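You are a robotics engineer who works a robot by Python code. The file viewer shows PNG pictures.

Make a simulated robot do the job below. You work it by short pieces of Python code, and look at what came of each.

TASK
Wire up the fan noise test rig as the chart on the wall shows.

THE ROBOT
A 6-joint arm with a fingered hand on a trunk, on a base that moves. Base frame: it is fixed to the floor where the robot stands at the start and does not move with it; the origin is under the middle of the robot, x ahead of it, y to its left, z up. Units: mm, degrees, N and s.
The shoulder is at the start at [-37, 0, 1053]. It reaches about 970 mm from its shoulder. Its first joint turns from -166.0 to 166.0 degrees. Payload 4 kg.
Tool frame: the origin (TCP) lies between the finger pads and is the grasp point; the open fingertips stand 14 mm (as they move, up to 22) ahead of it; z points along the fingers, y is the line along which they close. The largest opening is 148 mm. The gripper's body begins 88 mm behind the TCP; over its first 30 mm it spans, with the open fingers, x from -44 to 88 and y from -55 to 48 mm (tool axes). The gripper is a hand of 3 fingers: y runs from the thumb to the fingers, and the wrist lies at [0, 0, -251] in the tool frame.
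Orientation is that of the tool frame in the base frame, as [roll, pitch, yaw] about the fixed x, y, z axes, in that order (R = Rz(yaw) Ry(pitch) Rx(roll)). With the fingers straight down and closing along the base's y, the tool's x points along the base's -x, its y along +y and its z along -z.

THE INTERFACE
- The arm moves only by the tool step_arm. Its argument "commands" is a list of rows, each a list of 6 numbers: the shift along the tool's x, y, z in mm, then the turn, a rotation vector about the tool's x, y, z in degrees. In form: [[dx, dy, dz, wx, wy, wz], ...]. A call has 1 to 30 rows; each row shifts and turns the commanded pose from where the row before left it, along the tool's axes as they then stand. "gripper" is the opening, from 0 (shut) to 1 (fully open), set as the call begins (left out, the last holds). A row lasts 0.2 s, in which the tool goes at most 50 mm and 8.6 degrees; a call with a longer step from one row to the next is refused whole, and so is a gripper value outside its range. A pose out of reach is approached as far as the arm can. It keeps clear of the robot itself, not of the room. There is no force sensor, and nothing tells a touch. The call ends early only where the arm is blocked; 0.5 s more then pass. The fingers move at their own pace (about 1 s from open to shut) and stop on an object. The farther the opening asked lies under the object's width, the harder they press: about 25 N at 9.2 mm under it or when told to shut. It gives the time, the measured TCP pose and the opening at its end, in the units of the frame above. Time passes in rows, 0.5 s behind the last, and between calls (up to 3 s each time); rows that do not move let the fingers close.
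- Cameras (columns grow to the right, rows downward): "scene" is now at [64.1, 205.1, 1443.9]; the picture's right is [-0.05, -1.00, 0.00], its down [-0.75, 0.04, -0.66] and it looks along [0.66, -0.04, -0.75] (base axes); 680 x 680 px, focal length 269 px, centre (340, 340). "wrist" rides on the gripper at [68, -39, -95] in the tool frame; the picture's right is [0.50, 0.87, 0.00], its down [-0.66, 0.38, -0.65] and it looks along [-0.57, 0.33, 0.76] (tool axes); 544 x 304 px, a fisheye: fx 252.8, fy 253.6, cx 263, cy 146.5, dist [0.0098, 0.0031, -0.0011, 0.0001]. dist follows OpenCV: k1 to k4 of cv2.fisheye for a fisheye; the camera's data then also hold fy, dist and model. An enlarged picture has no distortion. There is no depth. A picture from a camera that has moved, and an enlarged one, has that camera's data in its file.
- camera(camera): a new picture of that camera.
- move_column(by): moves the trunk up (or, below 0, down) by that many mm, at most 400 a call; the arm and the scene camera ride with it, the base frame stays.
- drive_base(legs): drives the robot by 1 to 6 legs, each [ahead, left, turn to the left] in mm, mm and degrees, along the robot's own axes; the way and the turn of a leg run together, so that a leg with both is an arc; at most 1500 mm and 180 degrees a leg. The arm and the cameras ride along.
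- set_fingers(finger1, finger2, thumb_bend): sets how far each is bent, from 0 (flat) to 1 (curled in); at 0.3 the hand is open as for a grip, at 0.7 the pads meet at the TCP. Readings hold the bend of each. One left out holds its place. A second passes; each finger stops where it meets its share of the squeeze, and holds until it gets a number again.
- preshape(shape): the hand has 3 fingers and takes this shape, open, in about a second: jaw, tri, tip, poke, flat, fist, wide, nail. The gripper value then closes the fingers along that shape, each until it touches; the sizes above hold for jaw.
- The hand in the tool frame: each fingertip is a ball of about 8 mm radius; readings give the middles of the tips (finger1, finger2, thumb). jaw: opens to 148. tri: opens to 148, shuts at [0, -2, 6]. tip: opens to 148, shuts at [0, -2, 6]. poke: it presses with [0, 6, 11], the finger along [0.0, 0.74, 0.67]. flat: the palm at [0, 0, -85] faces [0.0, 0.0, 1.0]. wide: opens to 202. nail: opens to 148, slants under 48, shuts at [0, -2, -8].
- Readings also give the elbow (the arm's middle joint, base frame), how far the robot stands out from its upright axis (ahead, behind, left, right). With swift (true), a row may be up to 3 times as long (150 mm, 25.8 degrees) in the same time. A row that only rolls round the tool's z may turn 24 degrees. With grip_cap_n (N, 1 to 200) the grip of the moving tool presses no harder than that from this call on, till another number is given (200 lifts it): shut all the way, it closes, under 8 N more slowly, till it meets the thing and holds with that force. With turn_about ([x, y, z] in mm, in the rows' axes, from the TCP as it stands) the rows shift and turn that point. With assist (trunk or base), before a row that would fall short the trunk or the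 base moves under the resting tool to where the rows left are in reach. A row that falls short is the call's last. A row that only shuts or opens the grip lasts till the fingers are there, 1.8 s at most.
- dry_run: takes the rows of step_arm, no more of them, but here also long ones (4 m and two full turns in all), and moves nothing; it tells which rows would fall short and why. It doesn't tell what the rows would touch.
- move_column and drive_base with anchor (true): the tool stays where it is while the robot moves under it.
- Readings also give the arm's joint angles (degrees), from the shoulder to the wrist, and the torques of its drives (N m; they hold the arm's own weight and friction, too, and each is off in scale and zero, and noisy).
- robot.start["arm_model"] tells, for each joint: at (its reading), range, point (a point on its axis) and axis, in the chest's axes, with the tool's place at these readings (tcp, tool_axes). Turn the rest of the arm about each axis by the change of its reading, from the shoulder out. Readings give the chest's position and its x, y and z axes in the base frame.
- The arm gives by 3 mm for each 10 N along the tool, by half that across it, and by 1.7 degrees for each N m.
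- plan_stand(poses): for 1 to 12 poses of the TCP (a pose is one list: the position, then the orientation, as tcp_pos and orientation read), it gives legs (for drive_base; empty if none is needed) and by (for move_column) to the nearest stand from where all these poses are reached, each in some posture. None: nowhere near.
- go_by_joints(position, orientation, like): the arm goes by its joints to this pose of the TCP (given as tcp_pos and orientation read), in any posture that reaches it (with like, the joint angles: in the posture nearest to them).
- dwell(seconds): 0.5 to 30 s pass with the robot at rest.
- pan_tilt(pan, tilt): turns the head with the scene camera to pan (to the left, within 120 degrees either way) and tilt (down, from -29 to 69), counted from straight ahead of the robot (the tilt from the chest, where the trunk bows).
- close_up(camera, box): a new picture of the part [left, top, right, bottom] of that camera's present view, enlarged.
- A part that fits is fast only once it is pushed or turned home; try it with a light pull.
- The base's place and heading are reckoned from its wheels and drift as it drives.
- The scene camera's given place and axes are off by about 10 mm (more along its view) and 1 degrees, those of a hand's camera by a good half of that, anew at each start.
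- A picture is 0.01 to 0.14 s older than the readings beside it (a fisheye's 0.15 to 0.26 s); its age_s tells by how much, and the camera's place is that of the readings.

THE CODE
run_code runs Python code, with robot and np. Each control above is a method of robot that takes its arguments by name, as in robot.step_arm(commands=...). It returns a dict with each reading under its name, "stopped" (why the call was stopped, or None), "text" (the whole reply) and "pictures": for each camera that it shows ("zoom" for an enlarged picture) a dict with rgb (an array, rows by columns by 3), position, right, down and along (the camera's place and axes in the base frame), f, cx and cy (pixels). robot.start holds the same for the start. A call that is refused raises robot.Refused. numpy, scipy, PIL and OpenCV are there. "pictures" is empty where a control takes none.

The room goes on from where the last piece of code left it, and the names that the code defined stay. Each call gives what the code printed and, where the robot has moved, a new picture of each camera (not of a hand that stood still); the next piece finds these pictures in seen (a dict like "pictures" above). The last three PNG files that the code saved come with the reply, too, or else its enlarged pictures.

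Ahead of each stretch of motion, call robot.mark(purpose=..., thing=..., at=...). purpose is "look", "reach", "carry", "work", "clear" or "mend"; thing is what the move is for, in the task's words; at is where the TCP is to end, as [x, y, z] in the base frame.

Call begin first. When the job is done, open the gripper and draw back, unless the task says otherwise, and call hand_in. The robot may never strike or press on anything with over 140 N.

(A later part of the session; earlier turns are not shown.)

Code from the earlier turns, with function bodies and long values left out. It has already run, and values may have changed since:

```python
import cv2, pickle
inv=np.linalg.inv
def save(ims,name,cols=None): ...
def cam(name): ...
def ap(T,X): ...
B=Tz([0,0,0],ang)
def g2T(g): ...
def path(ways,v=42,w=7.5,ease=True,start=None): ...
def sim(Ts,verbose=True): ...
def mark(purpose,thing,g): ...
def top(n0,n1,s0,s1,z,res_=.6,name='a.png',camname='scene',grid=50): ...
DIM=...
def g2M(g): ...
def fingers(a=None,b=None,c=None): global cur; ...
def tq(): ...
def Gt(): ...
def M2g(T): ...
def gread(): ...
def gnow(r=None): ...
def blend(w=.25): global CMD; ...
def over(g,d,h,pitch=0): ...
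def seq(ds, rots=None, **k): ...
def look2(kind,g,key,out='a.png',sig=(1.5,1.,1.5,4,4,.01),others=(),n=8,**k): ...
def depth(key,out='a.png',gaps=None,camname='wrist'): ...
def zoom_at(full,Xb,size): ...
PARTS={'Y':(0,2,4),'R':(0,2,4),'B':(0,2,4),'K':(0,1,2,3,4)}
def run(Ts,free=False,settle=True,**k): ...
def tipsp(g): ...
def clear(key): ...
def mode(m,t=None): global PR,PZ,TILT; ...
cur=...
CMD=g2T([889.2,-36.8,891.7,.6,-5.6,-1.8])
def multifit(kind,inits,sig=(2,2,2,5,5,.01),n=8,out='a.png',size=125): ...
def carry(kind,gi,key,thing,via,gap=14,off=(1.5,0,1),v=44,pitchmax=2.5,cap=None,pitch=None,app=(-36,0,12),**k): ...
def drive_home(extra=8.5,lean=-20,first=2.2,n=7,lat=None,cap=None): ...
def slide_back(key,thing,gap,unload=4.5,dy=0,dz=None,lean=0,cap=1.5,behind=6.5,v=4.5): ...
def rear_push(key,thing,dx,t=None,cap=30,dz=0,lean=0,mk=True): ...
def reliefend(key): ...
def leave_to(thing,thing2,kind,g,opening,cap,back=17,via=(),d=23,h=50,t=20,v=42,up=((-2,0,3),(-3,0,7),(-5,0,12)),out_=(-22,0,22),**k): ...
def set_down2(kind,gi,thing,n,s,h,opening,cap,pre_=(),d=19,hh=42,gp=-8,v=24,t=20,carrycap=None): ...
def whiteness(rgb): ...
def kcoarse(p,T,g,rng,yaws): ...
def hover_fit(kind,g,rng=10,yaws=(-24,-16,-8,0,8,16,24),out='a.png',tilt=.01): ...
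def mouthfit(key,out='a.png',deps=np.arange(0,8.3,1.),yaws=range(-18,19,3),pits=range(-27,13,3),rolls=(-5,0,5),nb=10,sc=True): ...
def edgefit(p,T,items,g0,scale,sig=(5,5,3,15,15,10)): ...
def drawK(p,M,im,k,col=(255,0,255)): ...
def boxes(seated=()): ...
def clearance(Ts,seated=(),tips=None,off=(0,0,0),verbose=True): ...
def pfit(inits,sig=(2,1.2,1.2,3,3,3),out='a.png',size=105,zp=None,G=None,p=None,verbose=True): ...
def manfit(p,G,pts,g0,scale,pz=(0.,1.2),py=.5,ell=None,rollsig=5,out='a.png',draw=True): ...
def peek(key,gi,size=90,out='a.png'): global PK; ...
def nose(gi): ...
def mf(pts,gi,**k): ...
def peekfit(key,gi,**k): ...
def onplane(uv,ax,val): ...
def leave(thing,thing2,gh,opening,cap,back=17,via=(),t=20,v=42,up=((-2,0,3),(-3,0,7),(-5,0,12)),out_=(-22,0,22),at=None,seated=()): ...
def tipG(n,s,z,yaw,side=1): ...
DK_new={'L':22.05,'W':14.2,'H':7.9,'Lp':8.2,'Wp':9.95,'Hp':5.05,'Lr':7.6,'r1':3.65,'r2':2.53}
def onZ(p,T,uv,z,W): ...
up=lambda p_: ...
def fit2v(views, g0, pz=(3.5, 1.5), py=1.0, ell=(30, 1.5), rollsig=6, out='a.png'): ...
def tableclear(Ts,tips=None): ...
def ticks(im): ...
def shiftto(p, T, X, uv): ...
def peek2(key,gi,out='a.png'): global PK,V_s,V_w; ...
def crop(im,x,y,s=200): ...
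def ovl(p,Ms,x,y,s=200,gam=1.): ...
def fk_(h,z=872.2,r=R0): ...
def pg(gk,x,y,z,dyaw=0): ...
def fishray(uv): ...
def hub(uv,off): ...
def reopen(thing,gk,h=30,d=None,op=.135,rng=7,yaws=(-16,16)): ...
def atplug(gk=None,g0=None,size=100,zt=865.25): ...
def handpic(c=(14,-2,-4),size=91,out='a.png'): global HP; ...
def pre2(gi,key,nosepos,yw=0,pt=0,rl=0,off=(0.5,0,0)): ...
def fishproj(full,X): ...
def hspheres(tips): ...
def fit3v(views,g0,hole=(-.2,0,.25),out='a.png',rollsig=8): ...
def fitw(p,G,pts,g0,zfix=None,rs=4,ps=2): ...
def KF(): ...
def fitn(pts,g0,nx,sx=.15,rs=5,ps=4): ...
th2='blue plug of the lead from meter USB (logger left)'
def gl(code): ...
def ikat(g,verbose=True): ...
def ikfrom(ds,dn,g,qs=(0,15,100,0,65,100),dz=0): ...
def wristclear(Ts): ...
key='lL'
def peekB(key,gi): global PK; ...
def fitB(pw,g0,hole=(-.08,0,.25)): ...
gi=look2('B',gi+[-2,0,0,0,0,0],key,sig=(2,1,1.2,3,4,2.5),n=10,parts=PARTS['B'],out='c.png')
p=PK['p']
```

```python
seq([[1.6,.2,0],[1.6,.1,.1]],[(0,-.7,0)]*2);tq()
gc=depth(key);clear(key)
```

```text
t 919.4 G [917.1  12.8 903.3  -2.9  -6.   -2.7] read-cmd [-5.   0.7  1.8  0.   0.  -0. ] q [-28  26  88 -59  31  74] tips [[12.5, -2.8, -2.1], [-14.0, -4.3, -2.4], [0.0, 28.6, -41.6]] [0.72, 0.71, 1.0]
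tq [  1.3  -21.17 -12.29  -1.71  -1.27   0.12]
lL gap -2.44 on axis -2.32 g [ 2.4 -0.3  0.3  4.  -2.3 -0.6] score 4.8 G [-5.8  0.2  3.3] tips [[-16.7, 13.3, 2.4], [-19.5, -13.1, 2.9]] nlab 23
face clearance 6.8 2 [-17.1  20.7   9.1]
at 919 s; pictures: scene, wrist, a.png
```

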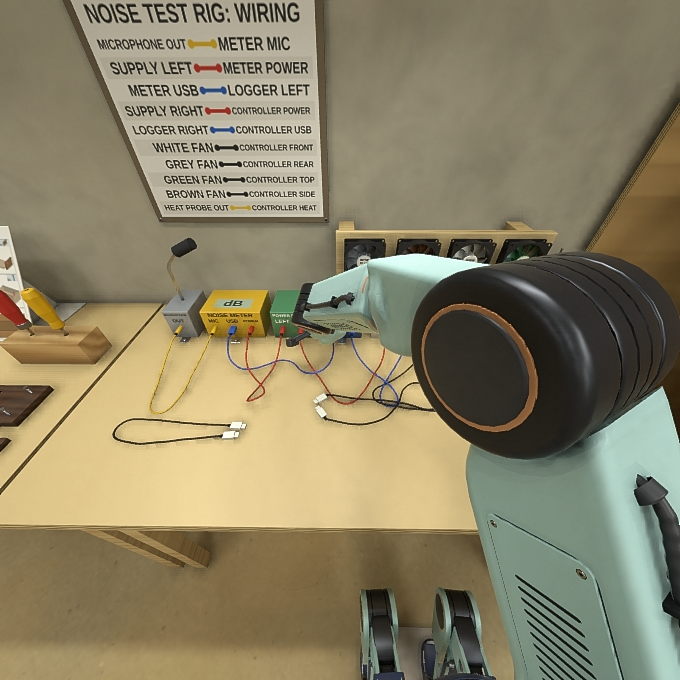

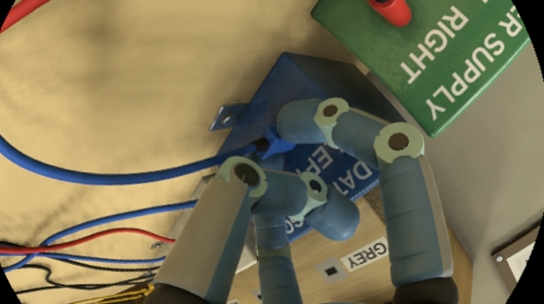

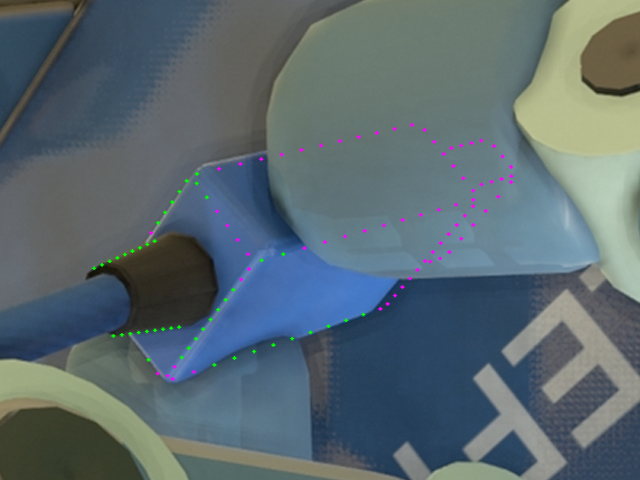

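```python
top(570,700,150,330,865,res_=.2,name='a.png',grid=20);top(520,900,-420,500,864,res_=.8,name='b.png')
```

```text
px->n=700-0.2*y, s=330-0.2*x
px->n=900-0.8*y, s=500-0.8*x
at 919 s; pictures: a.png, b.png
```

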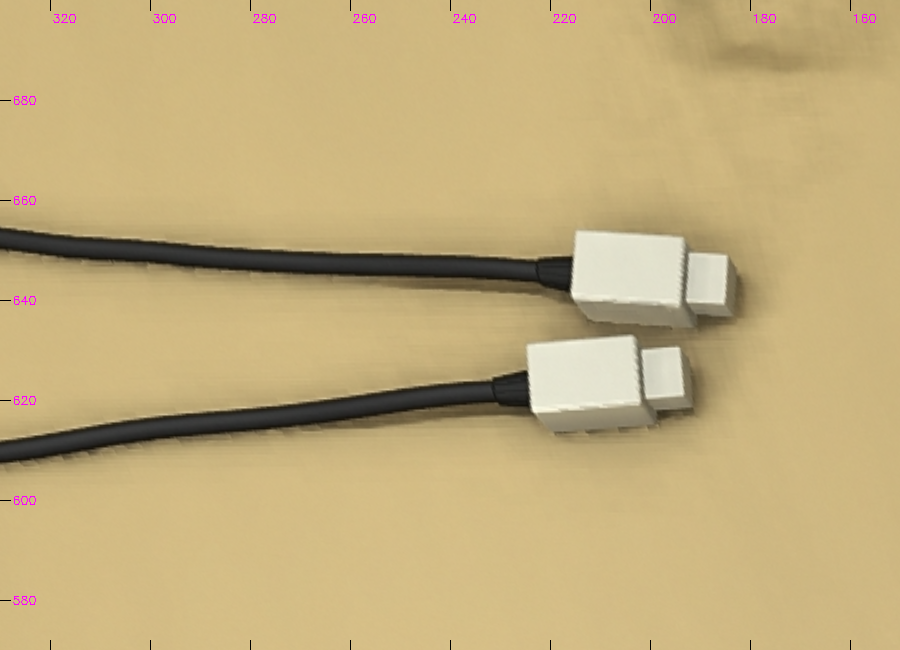

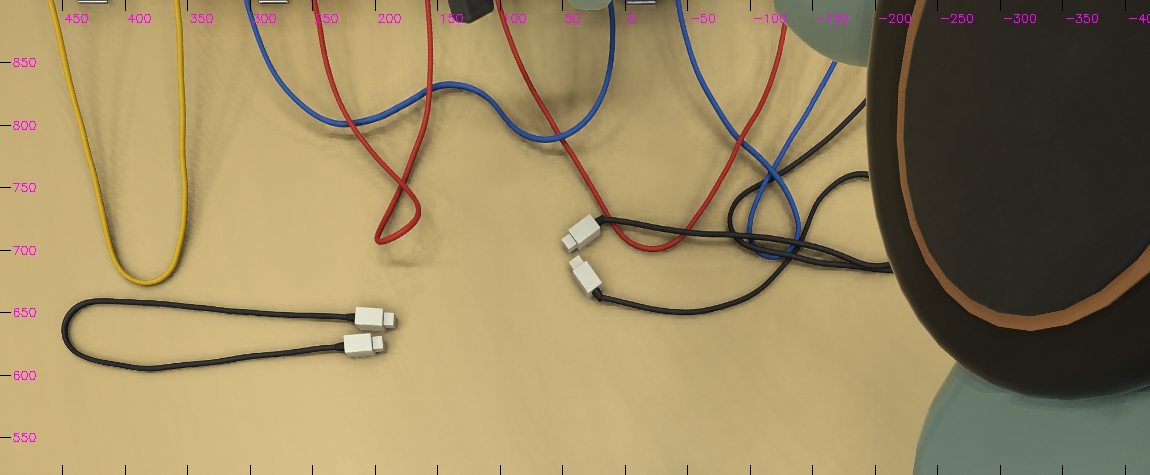

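```python
g=gnow();mark('clear',th2,g+[-45,0,45,0,0,0]);seq([[-5,0,-.3],[-4.5,0,-.3]],settle=False);tq();fingers(.63,None,.63)
tp=ap(inv(Gt()),np.array(cur['fingertips']))[:2];dy=float(np.clip(-tp[:,1].mean(),-3,3));g=gnow()
run([CMD,g2T(g+[-1.5,dy,5,0,0,0]),g2T(g+[-6,dy,18,0,1,0]),g2T(g+[-16,dy,34,0,3,0])],settle=False)
mode('nail',20);DIM['K']=DK_new;th='white plug of the fourth black lead (controller side)';key='cS'
gk=np.array([624,201.5,865.25,-86,0,0]);gh=over(gk,24,32)
Ts=path([[830,50,965,-20,-3,0],[680,195,935,-72,0,0],gh],v=42,w=8);ok=sim(Ts)[0];tableclear(Ts)
if ok:
    mark('reach',th,over(gk,28.5,4.6));run(Ts,gripper=.11,grip_cap_n=30,free=True,settle=False);fingers(None,1.0,None);blend(.3)
    gk=hover_fit('K',gk,rng=6,yaws=(-8,8))
```

```text
t 920.3 G [907.6  12.8 902.7  -2.9  -6.   -2.7] read-cmd [-0.6  0.9  0.3 -0.  -0.1  0.1] q [-28  25  90 -61  31  76] tips [[11.8, 0.6, -0.6], [-14.5, 0.1, 0.3], [0.0, 28.6, -41.6]] [0.71, 0.7, 1.0]
tq [ -0.93 -20.6   -8.57  -0.69  -0.67   0.06]
t 921.6 G [907.6  12.8 902.7  -2.9  -6.   -2.7] read-cmd [-0.2  1.1  0.7  0.1 -0.1 -0. ] q [-28  25  90 -61  30  76] tips [[17.4, 9.7, 3.8], [-18.1, 10.0, 5.8], [0.0, 28.6, -41.6]] [0.64, 0.63, 1.0]
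tips in G [[2.0, 17.4, 3.6], [3.4, -18.1, 2.1], [-9.4, 0.0, 51.4]]
t 922.7 G [891.6  13.1 936.7  -2.9  -3.   -2.7] read-cmd [ 1.7  1.3  0.7  0.3  0.  -0.1] q [-29  21  88 -49  35  64] tips [[20.3, 12.3, 6.3], [-18.1, 10.0, 5.8], [-1.0, 28.9, -39.0]] [0.62, 0.63, 1.0]
sim ok True n 13 end [-58.  42.  59. -22.  89. 148.   0.] min [-58.  21.  57. -49.  35.  58.   0.] max [-29.  42.  89. -22.  90. 148.   0.] min|J6| 35.0 maxstep [ 3.  3.  5.  9.  8. 10.]
table clearance 13.7 13 15
t 925.8 G [622.1 225.7 896.7 -85.9  -0.    0.1] read-cmd [-0.7  0.9 -1.7  0.3 -0.2  0.1] q [-58  43  59 -22  89 148] tips [[13.9, 7.8, -7.7], [-14.4, 7.8, -8.2], [0.0, -15.7, -8.8]] [0.71, 0.71, 0.59]
t 926.8 G [622.1 225.7 896.7 -85.9  -0.    0.1] read-cmd [-0.5  0.8 -1.6 -0.1 -0.1  0. ] q [-58  43  59 -22  89 148] tips [[13.9, 7.8, -7.7], [-14.4, 7.8, -8.2], [0.1, 24.1, -32.9]] [0.71, 0.71, 0.94]
tips in G [[2.5, 13.9, -1.5], [2.3, -14.4, -1.1], [9.2, 0.1, 27.7]]
K [622.6 200.7 866.4 -85.3   0.    0. ] score 5.6 table by vision 862.4
at 927 s; pictures: scene, wrist, a.png
```

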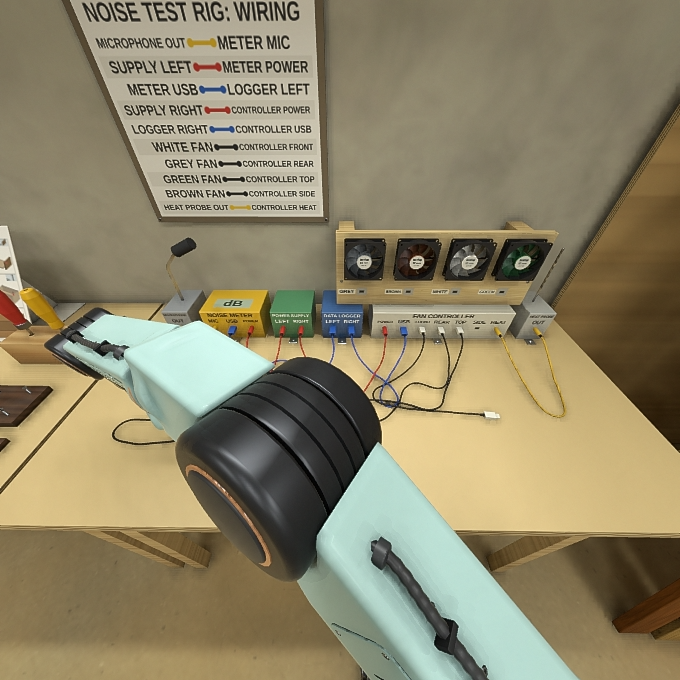

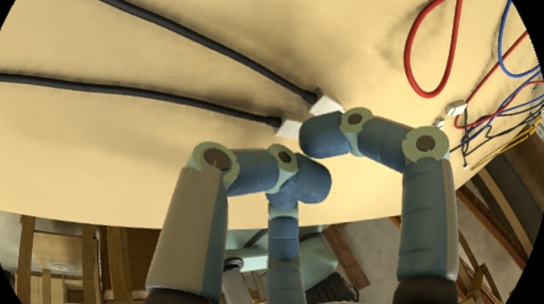

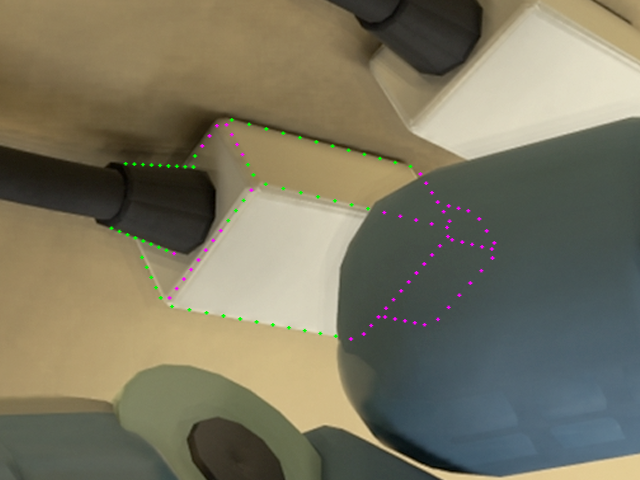

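```python
fs_=cam('scene');save(up(zoom_at(fs_,ap(B,[908,-12,900]),22)),'b.png')
gv=gk.copy();gk[2]=865.25+.6
gh=over(gk,28.7,5.2)+[0,0,0,3.5,0,3];Ts=path([over(gk,28.7,16)+[0,0,0,3.5,0,3],gh],v=12,w=8);ok=sim(Ts)[0];print(gh)
run(Ts,grip_cap_n=13);tq()
g0=M2g(inv(g2M(gread()))@g2M(gv));print(g0,gread())
g1=multifit('K',[g0+[0,0,0,y,0,0] for y in(-3,0,3)]+[g0+[1.5,0,0,0,0,0],g0+[-1.5,0,0,0,0,0]],sig=(1.5,1.5,.7,2,.01,.01),n=5,size=100);print(g1,tipsp(g1))
```

```text
sim ok True n 4 end [-59.  42.  65. -25.  82. 148.   0.] min [-59.  41.  59. -25.  82. 148.   0.] max [-58.  43.  65. -22.  89. 148.   0.] min|J6| 82.0 maxstep [1. 1. 3. 2. 3. 0.]
[620.3  229.35 871.05 -81.85   0.     3.  ]
t 928.1 G [620.3 229.4 871.1 -81.8   0.    3. ] read-cmd [ 0.7  0.7  0.3  0.2  0.1 -0.3] q [-59  42  64 -25  83 148] tips [[13.9, 7.8, -7.7], [-13.8, 8.1, -8.2], [-0.6, 27.4, -42.2]] [0.71, 0.71, 1.0]
tq [ -3.62 -22.64  -6.64  -0.17   0.19   0.05]
[29.2  -2.83 -4.75 -3.7  -0.27 -2.69] [620.96 230.01 871.33 -81.64   0.1    2.7 ]
4.57 [31.5 -2.5 -6.2 -3.8 -0.3 -2.7] [[-30.0, 14.2, 5.5], [-28.0, -13.4, 4.8]]
4.56 [31.4 -2.4 -6.2 -3.8 -0.3 -2.7] [[-29.9, 14.1, 5.5], [-27.9, -13.5, 4.7]]
4.55 [31.4 -2.4 -6.2 -3.8 -0.3 -2.7] [[-29.9, 14.1, 5.4], [-27.9, -13.5, 4.7]]
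4.48 [30.3 -1.8 -5.6 -3.7 -0.3 -2.7] [[-28.8, 13.6, 4.8], [-26.9, -14.0, 4.1]]
[31.47 -2.5  -6.25 -3.81 -0.27 -2.69] [[-30.0, 14.2, 5.5], [-28.0, -13.4, 4.8]]
at 928 s; pictures: scene, wrist, b.png, a.png
```

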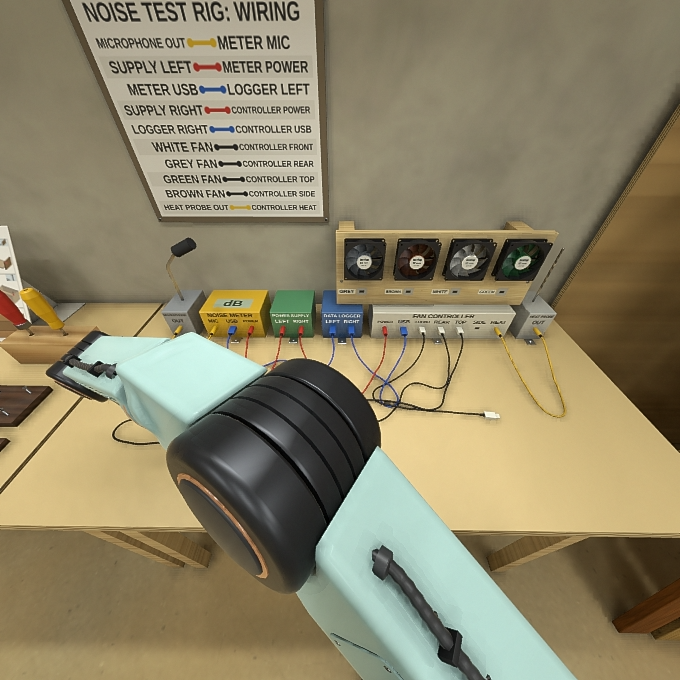

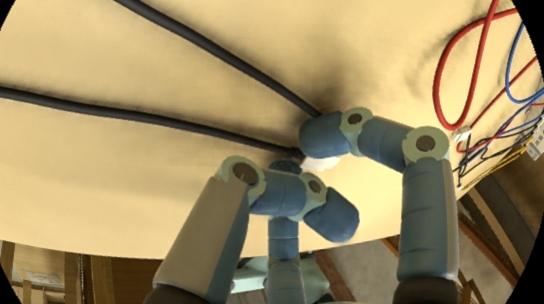

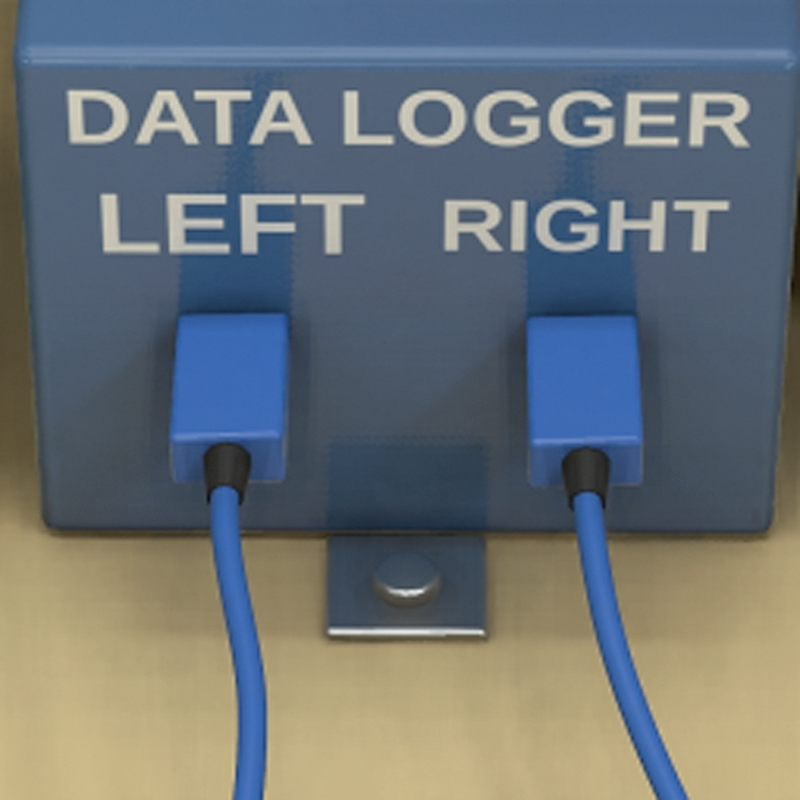

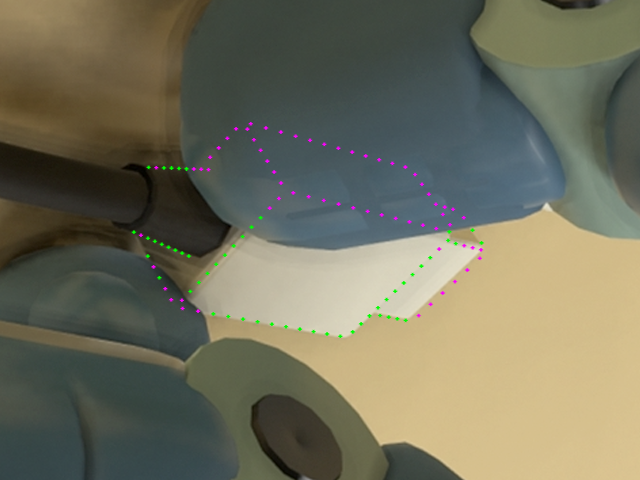

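```python
def normfit(g1,z=-5.4):
    g=np.array(g1,float);r=g[:3]-np.array([-86.9,68.3,65.5]);g[:3]+=r*(z-g[2])/r[2];print('at z',z,g.round(1),tipsp(g));return g
normfit(g1)
a=np.radians(-84);seq([[1.7*np.cos(a),1.7*np.sin(a),-.7]]);tq()
g0=g1+[-2.2,0,.9,0,0,0]
g1=multifit('K',[g0+[0,0,0,y,0,0] for y in(-2,2)]+[g0+[1.5,0,0,0,0,0],g0+[-1.5,0,0,0,0,0]],sig=(1.5,1.5,.7,2,.01,.01),n=5,size=100);print(gread());normfit(g1)
```

```text
at z -5.4 [30.1 -1.7 -5.4 -3.8 -0.3 -2.7] [[-28.5, 13.5, 4.6], [-26.6, -14.1, 3.9]]
t 929.2 G [620.5 227.7 870.4 -81.8   0.    3. ] read-cmd [-0.1  0.3  1.7  0.2  0.1 -0.3] q [-58  42  65 -25  82 148] tips [[13.9, 7.8, -7.7], [-13.2, 7.9, -8.5], [0.5, 26.8, -42.7]] [0.71, 0.71, 1.0]
tq [ -3.69 -21.93  -6.97  -0.21   0.27   0.07]
4.56 [30.3 -1.2 -5.9 -2.8 -0.3 -2.7] [[-28.5, 13.5, 5.2], [-27.4, -13.6, 4.7]]
4.55 [30.4 -1.2 -5.9 -2.8 -0.3 -2.7] [[-28.6, 13.5, 5.2], [-27.4, -13.6, 4.7]]
4.55 [30.2 -1.1 -5.8 -2.8 -0.3 -2.7] [[-28.4, 13.4, 5.1], [-27.2, -13.7, 4.6]]
4.55 [30.3 -1.2 -5.9 -2.8 -0.3 -2.7] [[-28.5, 13.5, 5.1], [-27.3, -13.6, 4.6]]
[620.36 227.99 872.03 -81.64   0.1    2.7 ]
at z -5.4 [29.5 -0.7 -5.4 -2.8 -0.3 -2.7] [[-27.7, 13.0, 4.6], [-26.5, -14.0, 4.1]]
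at 929 s; pictures: scene, wrist, a.png
```

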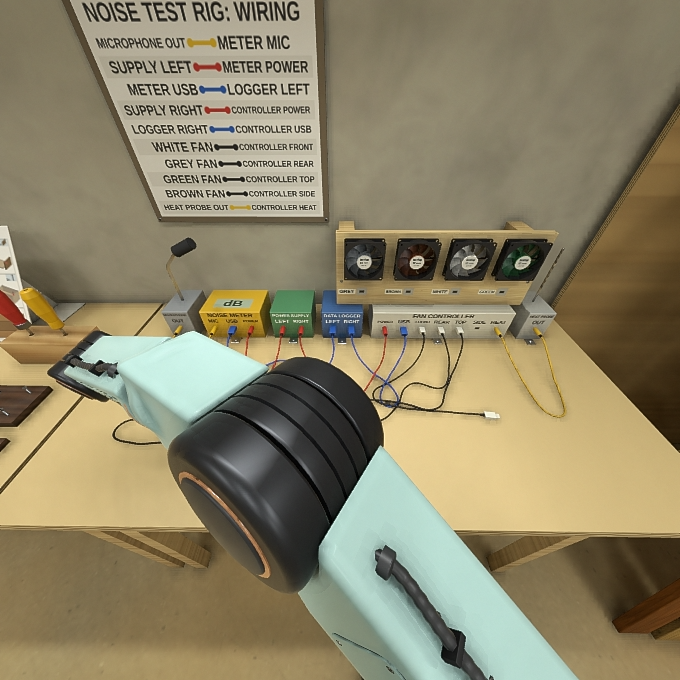

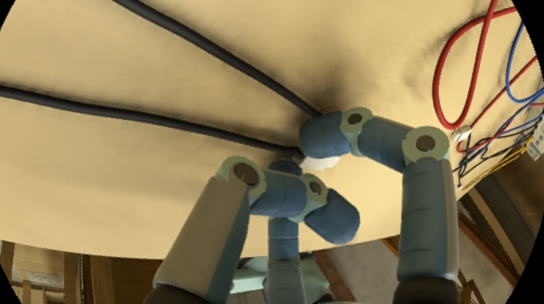

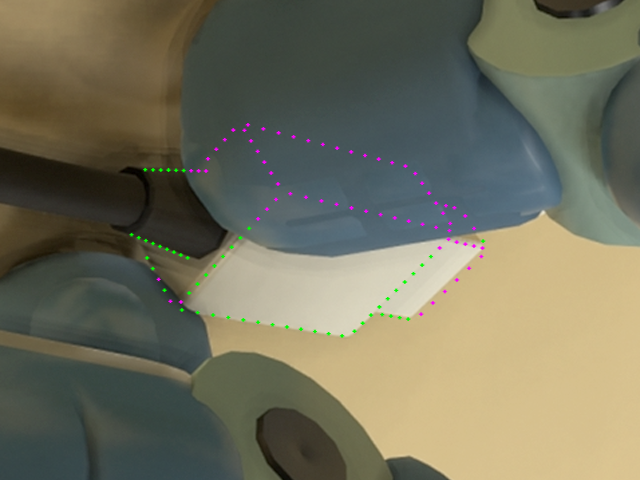

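```python
seq([[1.6*np.cos(a),1.6*np.sin(a),-.5]]);tq()
g0=g1+[-1.6,0,.5,0,0,0]
g1=multifit('K',[g0+[0,0,0,y,0,0] for y in(-2,2)]+[g0+[1.5,0,0,0,0,0],g0+[-1.5,0,0,0,0,0]],sig=(2,2,1.5,2,.01,.01),n=6,size=100);print(gread());normfit(g1)
```

```text
t 930.3 G [620.6 226.1 869.9 -81.8   0.    3. ] read-cmd [-0.6  1.4  0.9  0.2  0.1 -0.3] q [-58  42  65 -25  82 148] tips [[13.9, 7.8, -7.7], [-12.7, 8.0, -7.0], [0.5, 26.8, -42.7]] [0.71, 0.71, 1.0]
tq [ -3.21 -21.28  -6.59  -0.22   0.26   0.08]
4.66 [30.4 -1.1 -5.7 -2.6 -0.3 -2.7] [[-28.6, 13.5, 4.9], [-27.0, -13.0, 3.1]]
4.64 [30.3 -1.  -5.6 -2.7 -0.3 -2.7] [[-28.5, 13.4, 4.8], [-26.8, -13.1, 3.0]]
4.63 [30.1 -0.8 -5.5 -2.2 -0.3 -2.7] [[-28.1, 13.4, 4.7], [-26.7, -13.1, 2.9]]
4.63 [29.9 -0.6 -5.4 -2.2 -0.3 -2.7] [[-28.0, 13.3, 4.6], [-26.5, -13.2, 2.7]]
[620.07 227.46 870.73 -81.64   0.1    2.7 ]
at z -5.4 [30.  -0.9 -5.4 -2.6 -0.3 -2.7] [[-28.1, 13.3, 4.6], [-26.5, -13.2, 2.8]]
at 930 s; pictures: scene, wrist, a.png
```

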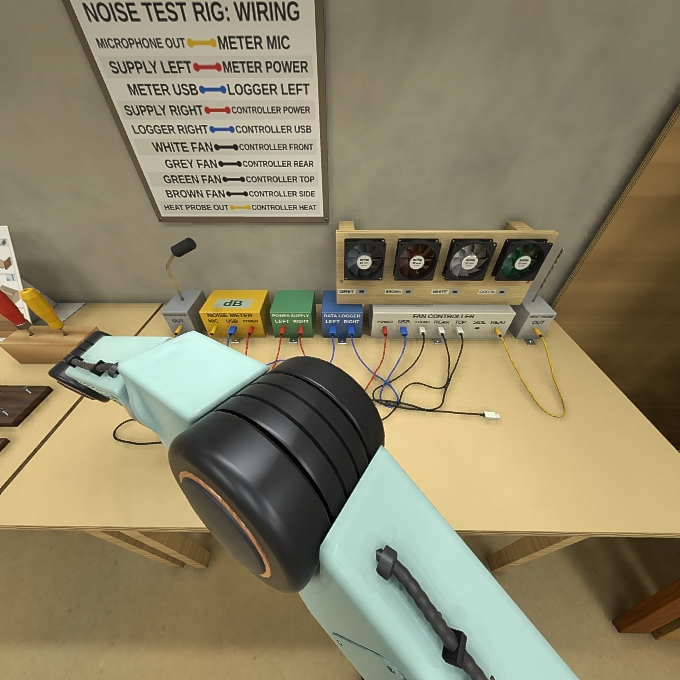

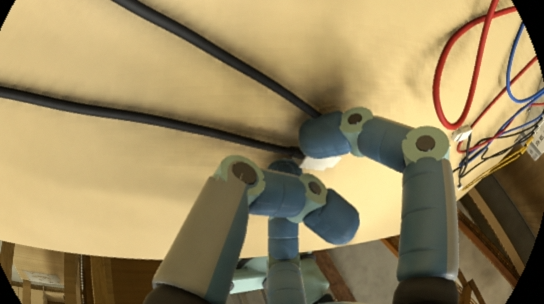

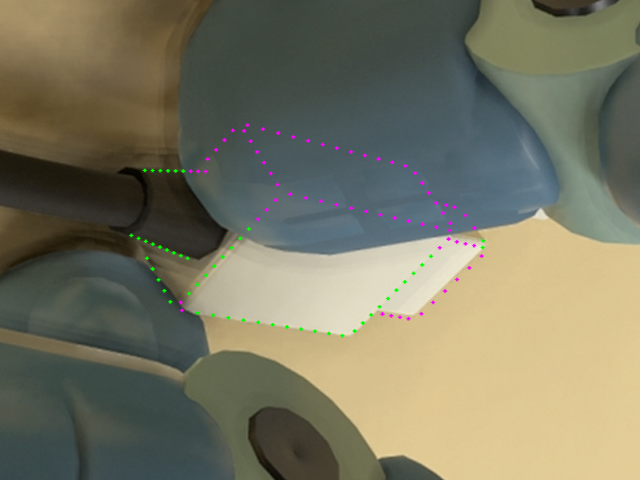

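```python
seq([[1.0*np.cos(a),1.0*np.sin(a),.3]]);tq()
g0=g1+[-1,0,0,0,0,0]
g1=multifit('K',[g0+[0,0,0,y,0,0] for y in(-2,2)],sig=(2,2,1.,2,.01,.01),n=6,size=100);print(gread());gn=normfit(g1,-5.7);m_=np.mean(tipsp(gn),0)[0];print(m_)
if -27.4<m_<-25.9:
    fingers(.965,None,.965);tq();handpic((14,-2,-4),91,'b.png')
```

```text
t 930.9 G [620.8 225.1 870.2 -81.8   0.    3. ] read-cmd [-0.1  1.1  0.3  0.2  0.1 -0.3] q [-58  42  65 -25  82 148] tips [[13.9, 7.8, -7.7], [-12.7, 8.0, -7.0], [0.5, 26.8, -42.7]] [0.71, 0.71, 1.0]
tq [ -3.4  -22.06  -6.8   -0.22   0.25   0.07]
4.42 [29.7 -0.2 -5.4 -2.1 -0.3 -2.7] [[-27.7, 12.9, 4.6], [-26.3, -13.6, 2.8]]
4.41 [29.3  0.2 -5.2 -1.7 -0.3 -2.7] [[-27.2, 12.8, 4.4], [-26.0, -13.8, 2.5]]
[620.68 226.19 870.43 -81.64   0.1    2.7 ]
at z -5.7 [30.1 -0.5 -5.7 -2.1 -0.3 -2.7] [[-28.1, 13.2, 4.9], [-26.8, -13.3, 3.1]]
-27.450000000000003
at 931 s; pictures: scene, wrist, a.png
```

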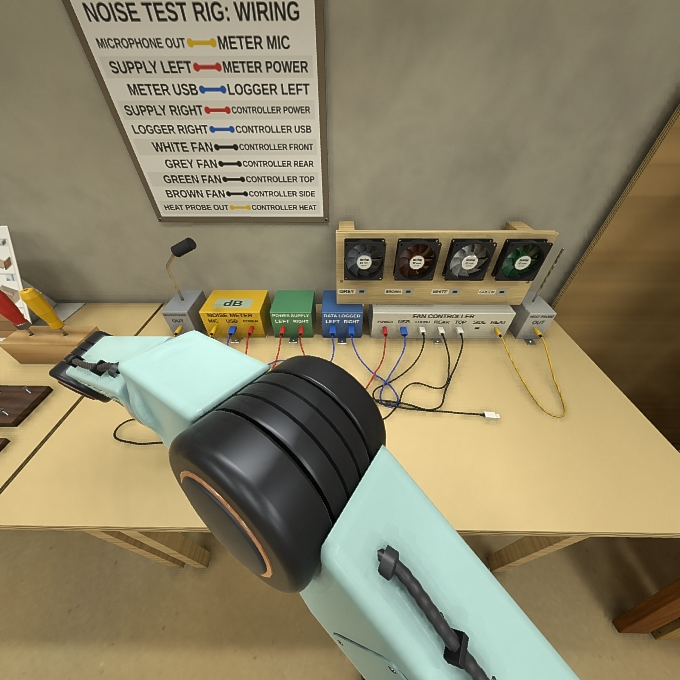

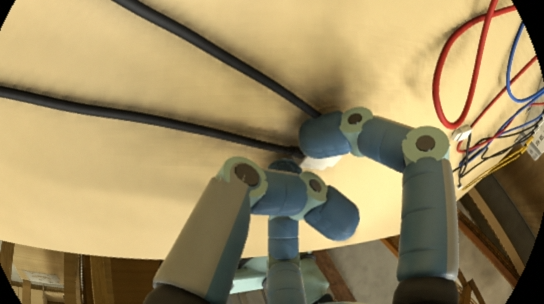

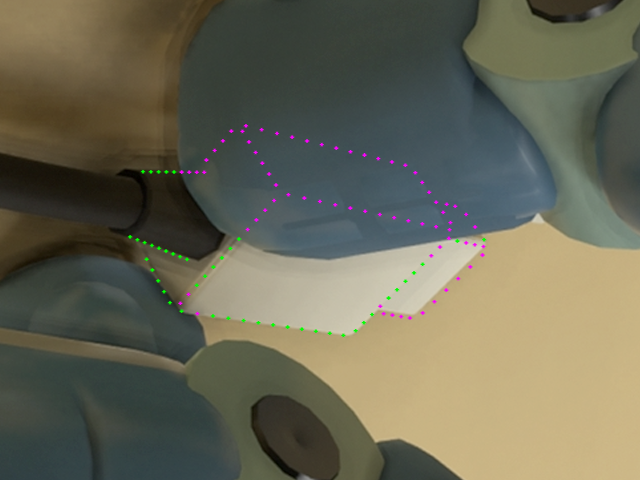

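```python
fingers(.965,None,.965);tq();handpic((14,-2,-4),91,'b.png')
```

```text
t 932.2 G [620.8 225.1 870.2 -81.8   0.    3. ] read-cmd [ 0.1  1.2  0.2  0.2  0.1 -0.3] q [-58  42  65 -25  82 148] tips [[4.4, 2.0, -14.8], [-9.1, 3.8, -10.8], [0.5, 26.8, -42.7]] [0.78, 0.75, 1.0]
tips in G [[-5.4, 4.4, 3.1], [-2.3, -9.1, -0.0], [8.4, 0.5, 37.8]]
tq [ -3.8  -22.34  -6.95  -0.23   0.26   0.06]
at 932 s; pictures: scene, wrist, b.png
```

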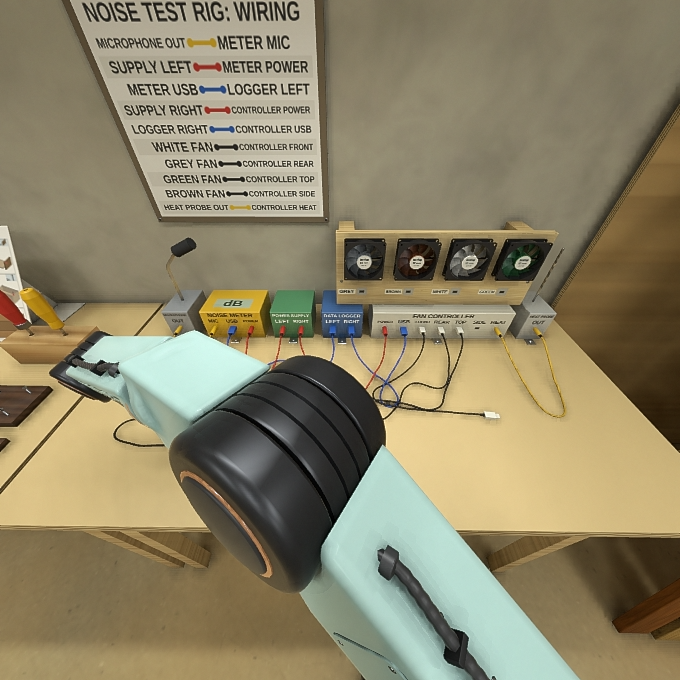

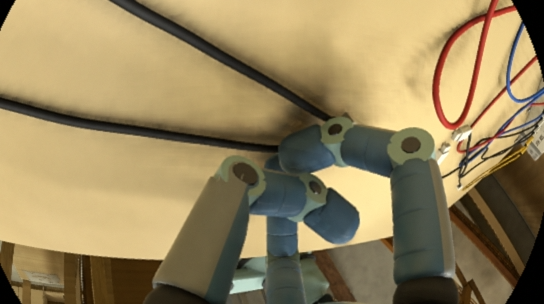

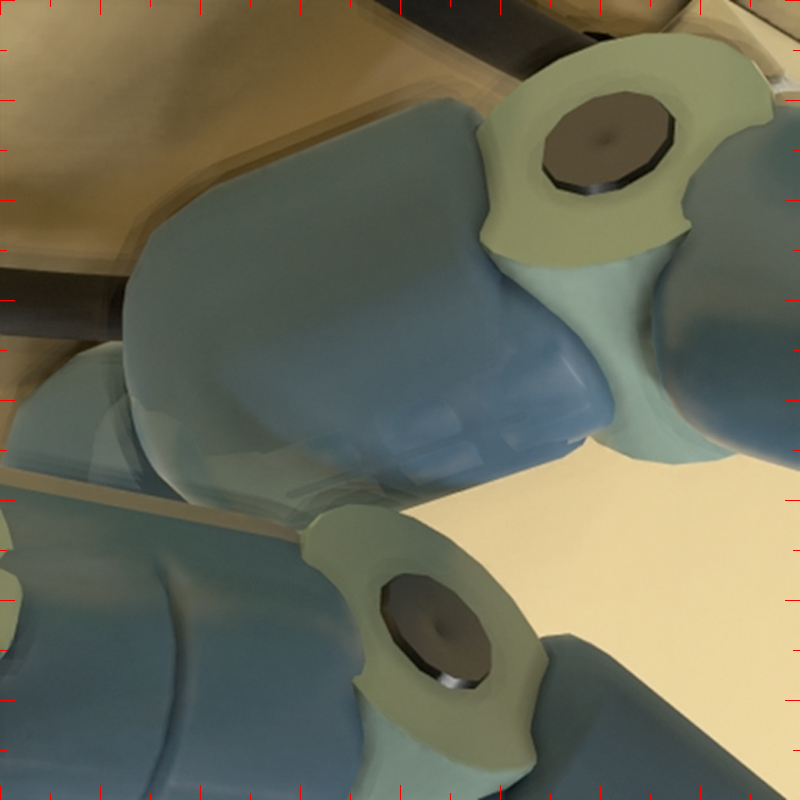

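```python
gk=reopen(th,np.array([622.6,199,865.25,-85,0,0]),h=29,d=24,op=.11,rng=8,yaws=(-20,20));print(gread())
```

```text
t 933.1 G [620.8 225.1 883.2 -81.8   0.    3. ] read-cmd [-0.7 -0.1  1.   0.2  0.1 -0.3] q [-59  41  65 -25  84 147] tips [[4.4, 2.0, -14.8], [-9.1, 3.8, -10.8], [-0.2, 25.8, -42.8]] [0.78, 0.75, 1.0]
t 934.0 G [620.6 223.  894.5 -85.    0.    0. ] read-cmd [0.4 0.1 0.9 0.  0.  0. ] q [-58  42  60 -22  88 147] tips [[14.1, 6.5, -7.7], [-13.3, 7.2, -7.6], [-0.7, -15.2, -8.1]] [0.71, 0.71, 0.59]
t 935.2 G [620.6 223.  894.5 -85.    0.    0. ] read-cmd [0.3 0.2 0.8 0.  0.  0. ] q [-58  42  60 -22  88 147] tips [[14.1, 6.5, -7.7], [-13.3, 7.2, -7.6], [0.5, 27.7, -38.8]] [0.71, 0.71, 1.0]
tips in G [[1.3, 14.1, -2.0], [1.9, -13.3, -1.8], [10.5, 0.5, 34.5]]
K [630.8 198.4 863.8 -73.8   0.    0. ] score 5.6 table by vision 859.9
[620.94 223.14 895.34 -84.95   0.     0.  ]
at 935 s; pictures: scene, wrist, a.png
```

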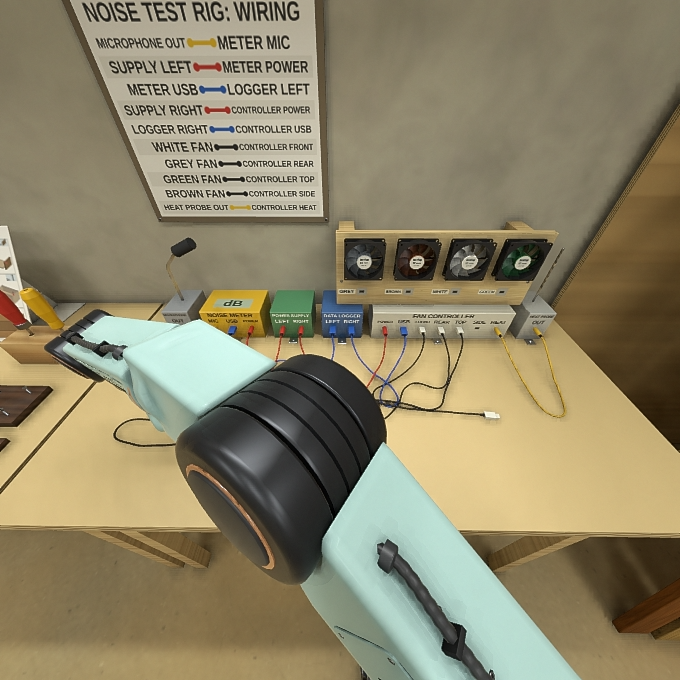

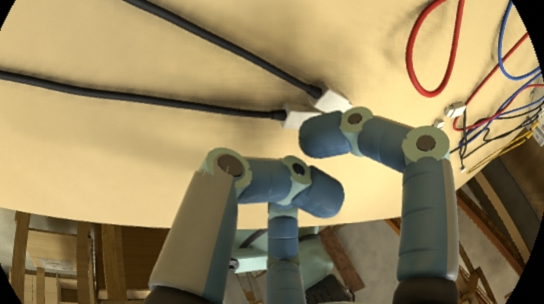

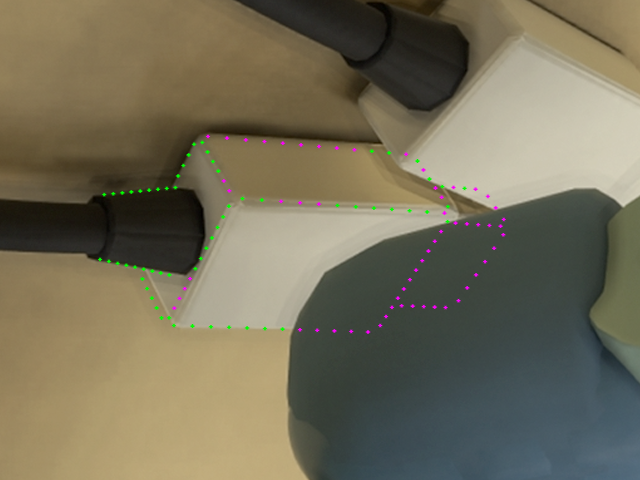

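```python
gk=np.array([631.3,199.6,865.25,-74.5,0,0]);gh=over(gk,28,27)
run(path([gh],v=6,ease=False)+[g2T(gh)]*2,gripper=.08,grip_cap_n=30,free=True,settle=False);fingers(None,1.0,None)
gk=hover_fit('K',gk,rng=4,yaws=(-6,6));print(gread())
```

```text
t 936.1 G [624.2 226.5 892.4 -74.5  -0.    0. ] read-cmd [ 1.1 -0.1  0.5  0.  -0.2 -0. ] q [-58  41  63 -25  85 139] tips [[12.1, 7.4, -8.1], [-12.3, 7.0, -7.6], [0.6, -14.4, -9.2]] [0.72, 0.72, 0.6]
t 937.2 G [624.2 226.5 892.4 -74.5  -0.    0. ] read-cmd [ 1.1 -0.2  0.5  0.  -0.2 -0. ] q [-58  41  63 -25  85 139] tips [[12.1, 7.4, -8.1], [-12.3, 7.0, -7.6], [-0.6, 25.6, -36.1]] [0.72, 0.72, 0.98]
tips in G [[2.0, 12.1, -1.3], [1.8, -12.3, -1.9], [9.5, -0.6, 31.2]]
K [631.2 199.1 865.  -71.7   0.    0. ] score 4.9 table by vision 861.1
[625.26 226.32 892.85 -74.45  -0.2    0.  ]
at 937 s; pictures: scene, wrist, a.png
```

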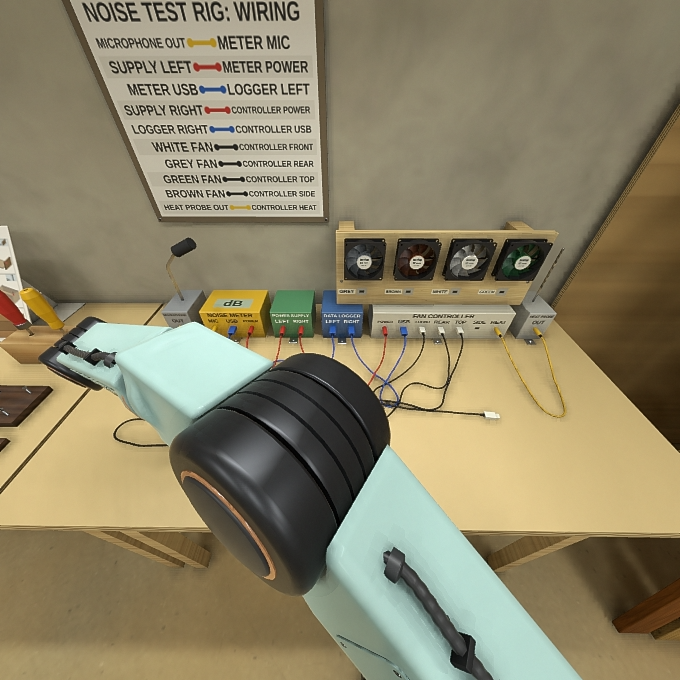

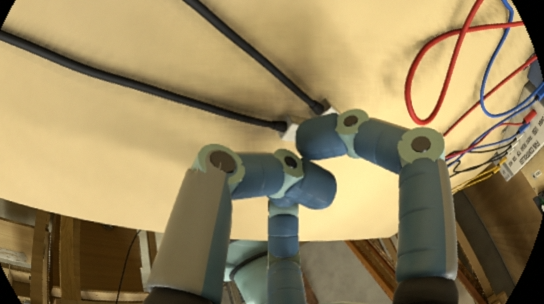

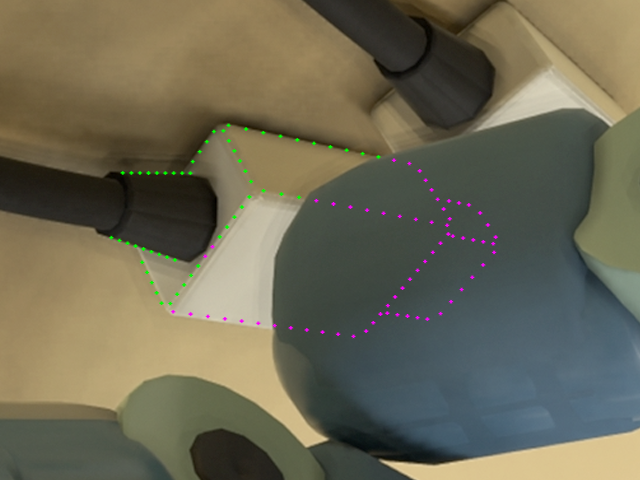

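```python
gk[2]=865.25;gk[:2]+=[-.3,0];mark('reach',th,over(gk,28.3,4.5))
R_=np.array([0,0,0,0,0,.5])
Ts=[CMD]+[g2T(over(gk,d_,h_)+R_) for d_,h_ in((32,17),(33.3,9),(33,5.3),(31.3,4.6),(29.7,4.5),(28.3,4.5))];run(Ts,grip_cap_n=13);tq()
g0=np.array([29.7,0,-5.2,0,0,-.5])
g1=multifit('K',[g0+[0,0,0,y,0,0] for y in(-3,0,3)]+[g0+[1.5,0,0,0,0,0],g0+[-1.5,0,0,0,0,0]],sig=(2,2,.8,2,.01,.01),n=6,size=100);print(gread());normfit(g1)
```

```text
t 938.9 G [622.  226.  869.8 -71.7   0.    0.5] read-cmd [-0.3  1.9  1.1 -0.1  0.1 -0.1] q [-59  41  67 -26  81 138] tips [[13.1, 6.6, -9.4], [-11.9, 7.7, -8.7], [0.1, 28.6, -40.5]] [0.72, 0.72, 1.0]
tq [ -2.93 -20.61  -5.8   -0.19   0.27   0.06]
4.16 [32.  -0.8 -5.9 -2.   0.  -0.5] [[-31.7, 12.7, 5.6], [-29.6, -12.2, 5.1]]
4.16 [32.1 -0.8 -5.9 -2.   0.  -0.5] [[-31.8, 12.8, 5.7], [-29.7, -12.2, 5.2]]
4.14 [31.8 -0.6 -5.8 -2.1  0.  -0.5] [[-31.6, 12.6, 5.5], [-29.4, -12.4, 5.0]]
4.11 [31.3 -0.3 -5.4 -2.7  0.  -0.5] [[-31.2, 11.9, 5.1], [-28.7, -13.0, 4.7]]
[621.72 227.84 870.84 -71.85   0.1    0.4 ]
at z -5.4 [31.2 -0.3 -5.4 -2.   0.  -0.5] [[-30.9, 12.3, 5.1], [-28.8, -12.7, 4.6]]
at 939 s; pictures: scene, wrist, a.png
```

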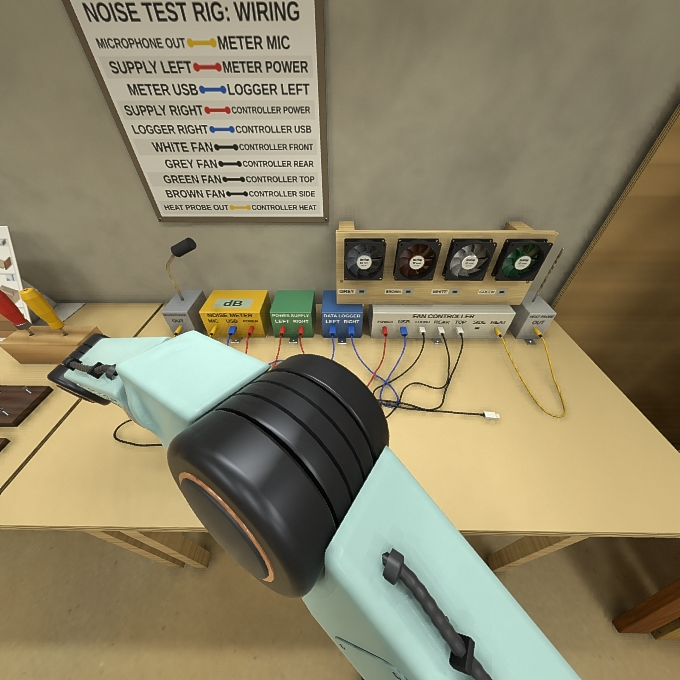

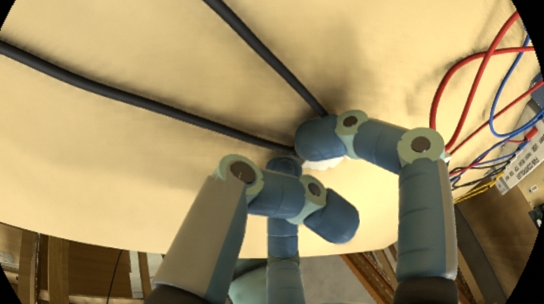

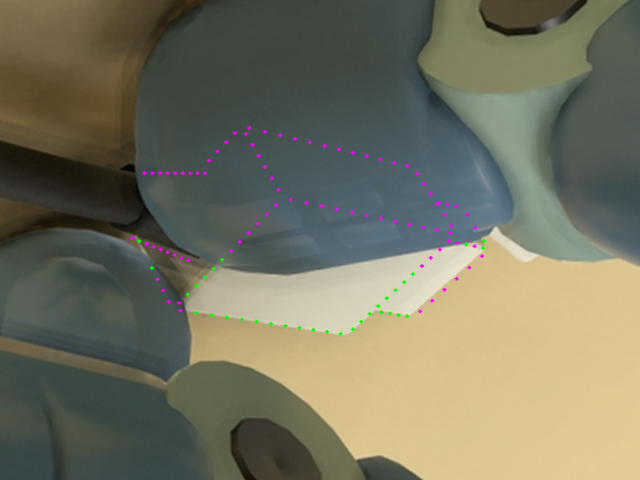

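```python
a=np.radians(-73);d=1.3*np.array([np.cos(a),np.sin(a),0]);seq([d+[0,0,.3],d]);tq()
g0=g1+[-2,0,.3,0,0,0]
g1=multifit('K',[g0+[0,0,0,y,0,0] for y in(-3,0,3)]+[g0+[1.5,0,0,0,0,0],g0+[-1.5,0,0,0,0,0]],sig=(2,2,.8,2,.01,.01),n=6,size=100);print(gread());normfit(g1)
```

```text
t 939.9 G [622.8 223.5 870.  -71.7   0.    0.5] read-cmd [-0.2  0.4  0.5 -0.1  0.1 -0.1] q [-58  41  67 -26  80 138] tips [[13.1, 6.6, -9.4], [-11.9, 7.7, -8.7], [0.1, 28.6, -40.5]] [0.72, 0.72, 1.0]
tq [ -2.85 -20.75  -5.73  -0.18   0.25   0.06]
4.23 [32.6 -3.8 -6.5 -6.4  0.  -0.5] [[-33.5, 13.1, 6.3], [-29.5, -11.6, 5.8]]
4.21 [33.5 -4.3 -7.  -6.5  0.  -0.5] [[-34.5, 13.5, 6.7], [-30.4, -11.2, 6.2]]
4.1 [31.2 -2.9 -5.9 -3.8  0.  -0.5] [[-31.5, 13.9, 5.6], [-28.5, -10.9, 5.1]]
4.08 [30.7 -2.6 -5.6 -4.   0.  -0.5] [[-31.0, 13.5, 5.3], [-28.0, -11.3, 4.8]]
[622.58 223.94 870.54 -71.85   0.1    0.4 ]
at z -5.4 [30.8 -2.7 -5.4 -6.4  0.  -0.5] [[-31.6, 12.2, 5.1], [-27.5, -12.4, 4.7]]
at 940 s; pictures: scene, wrist, a.png
```

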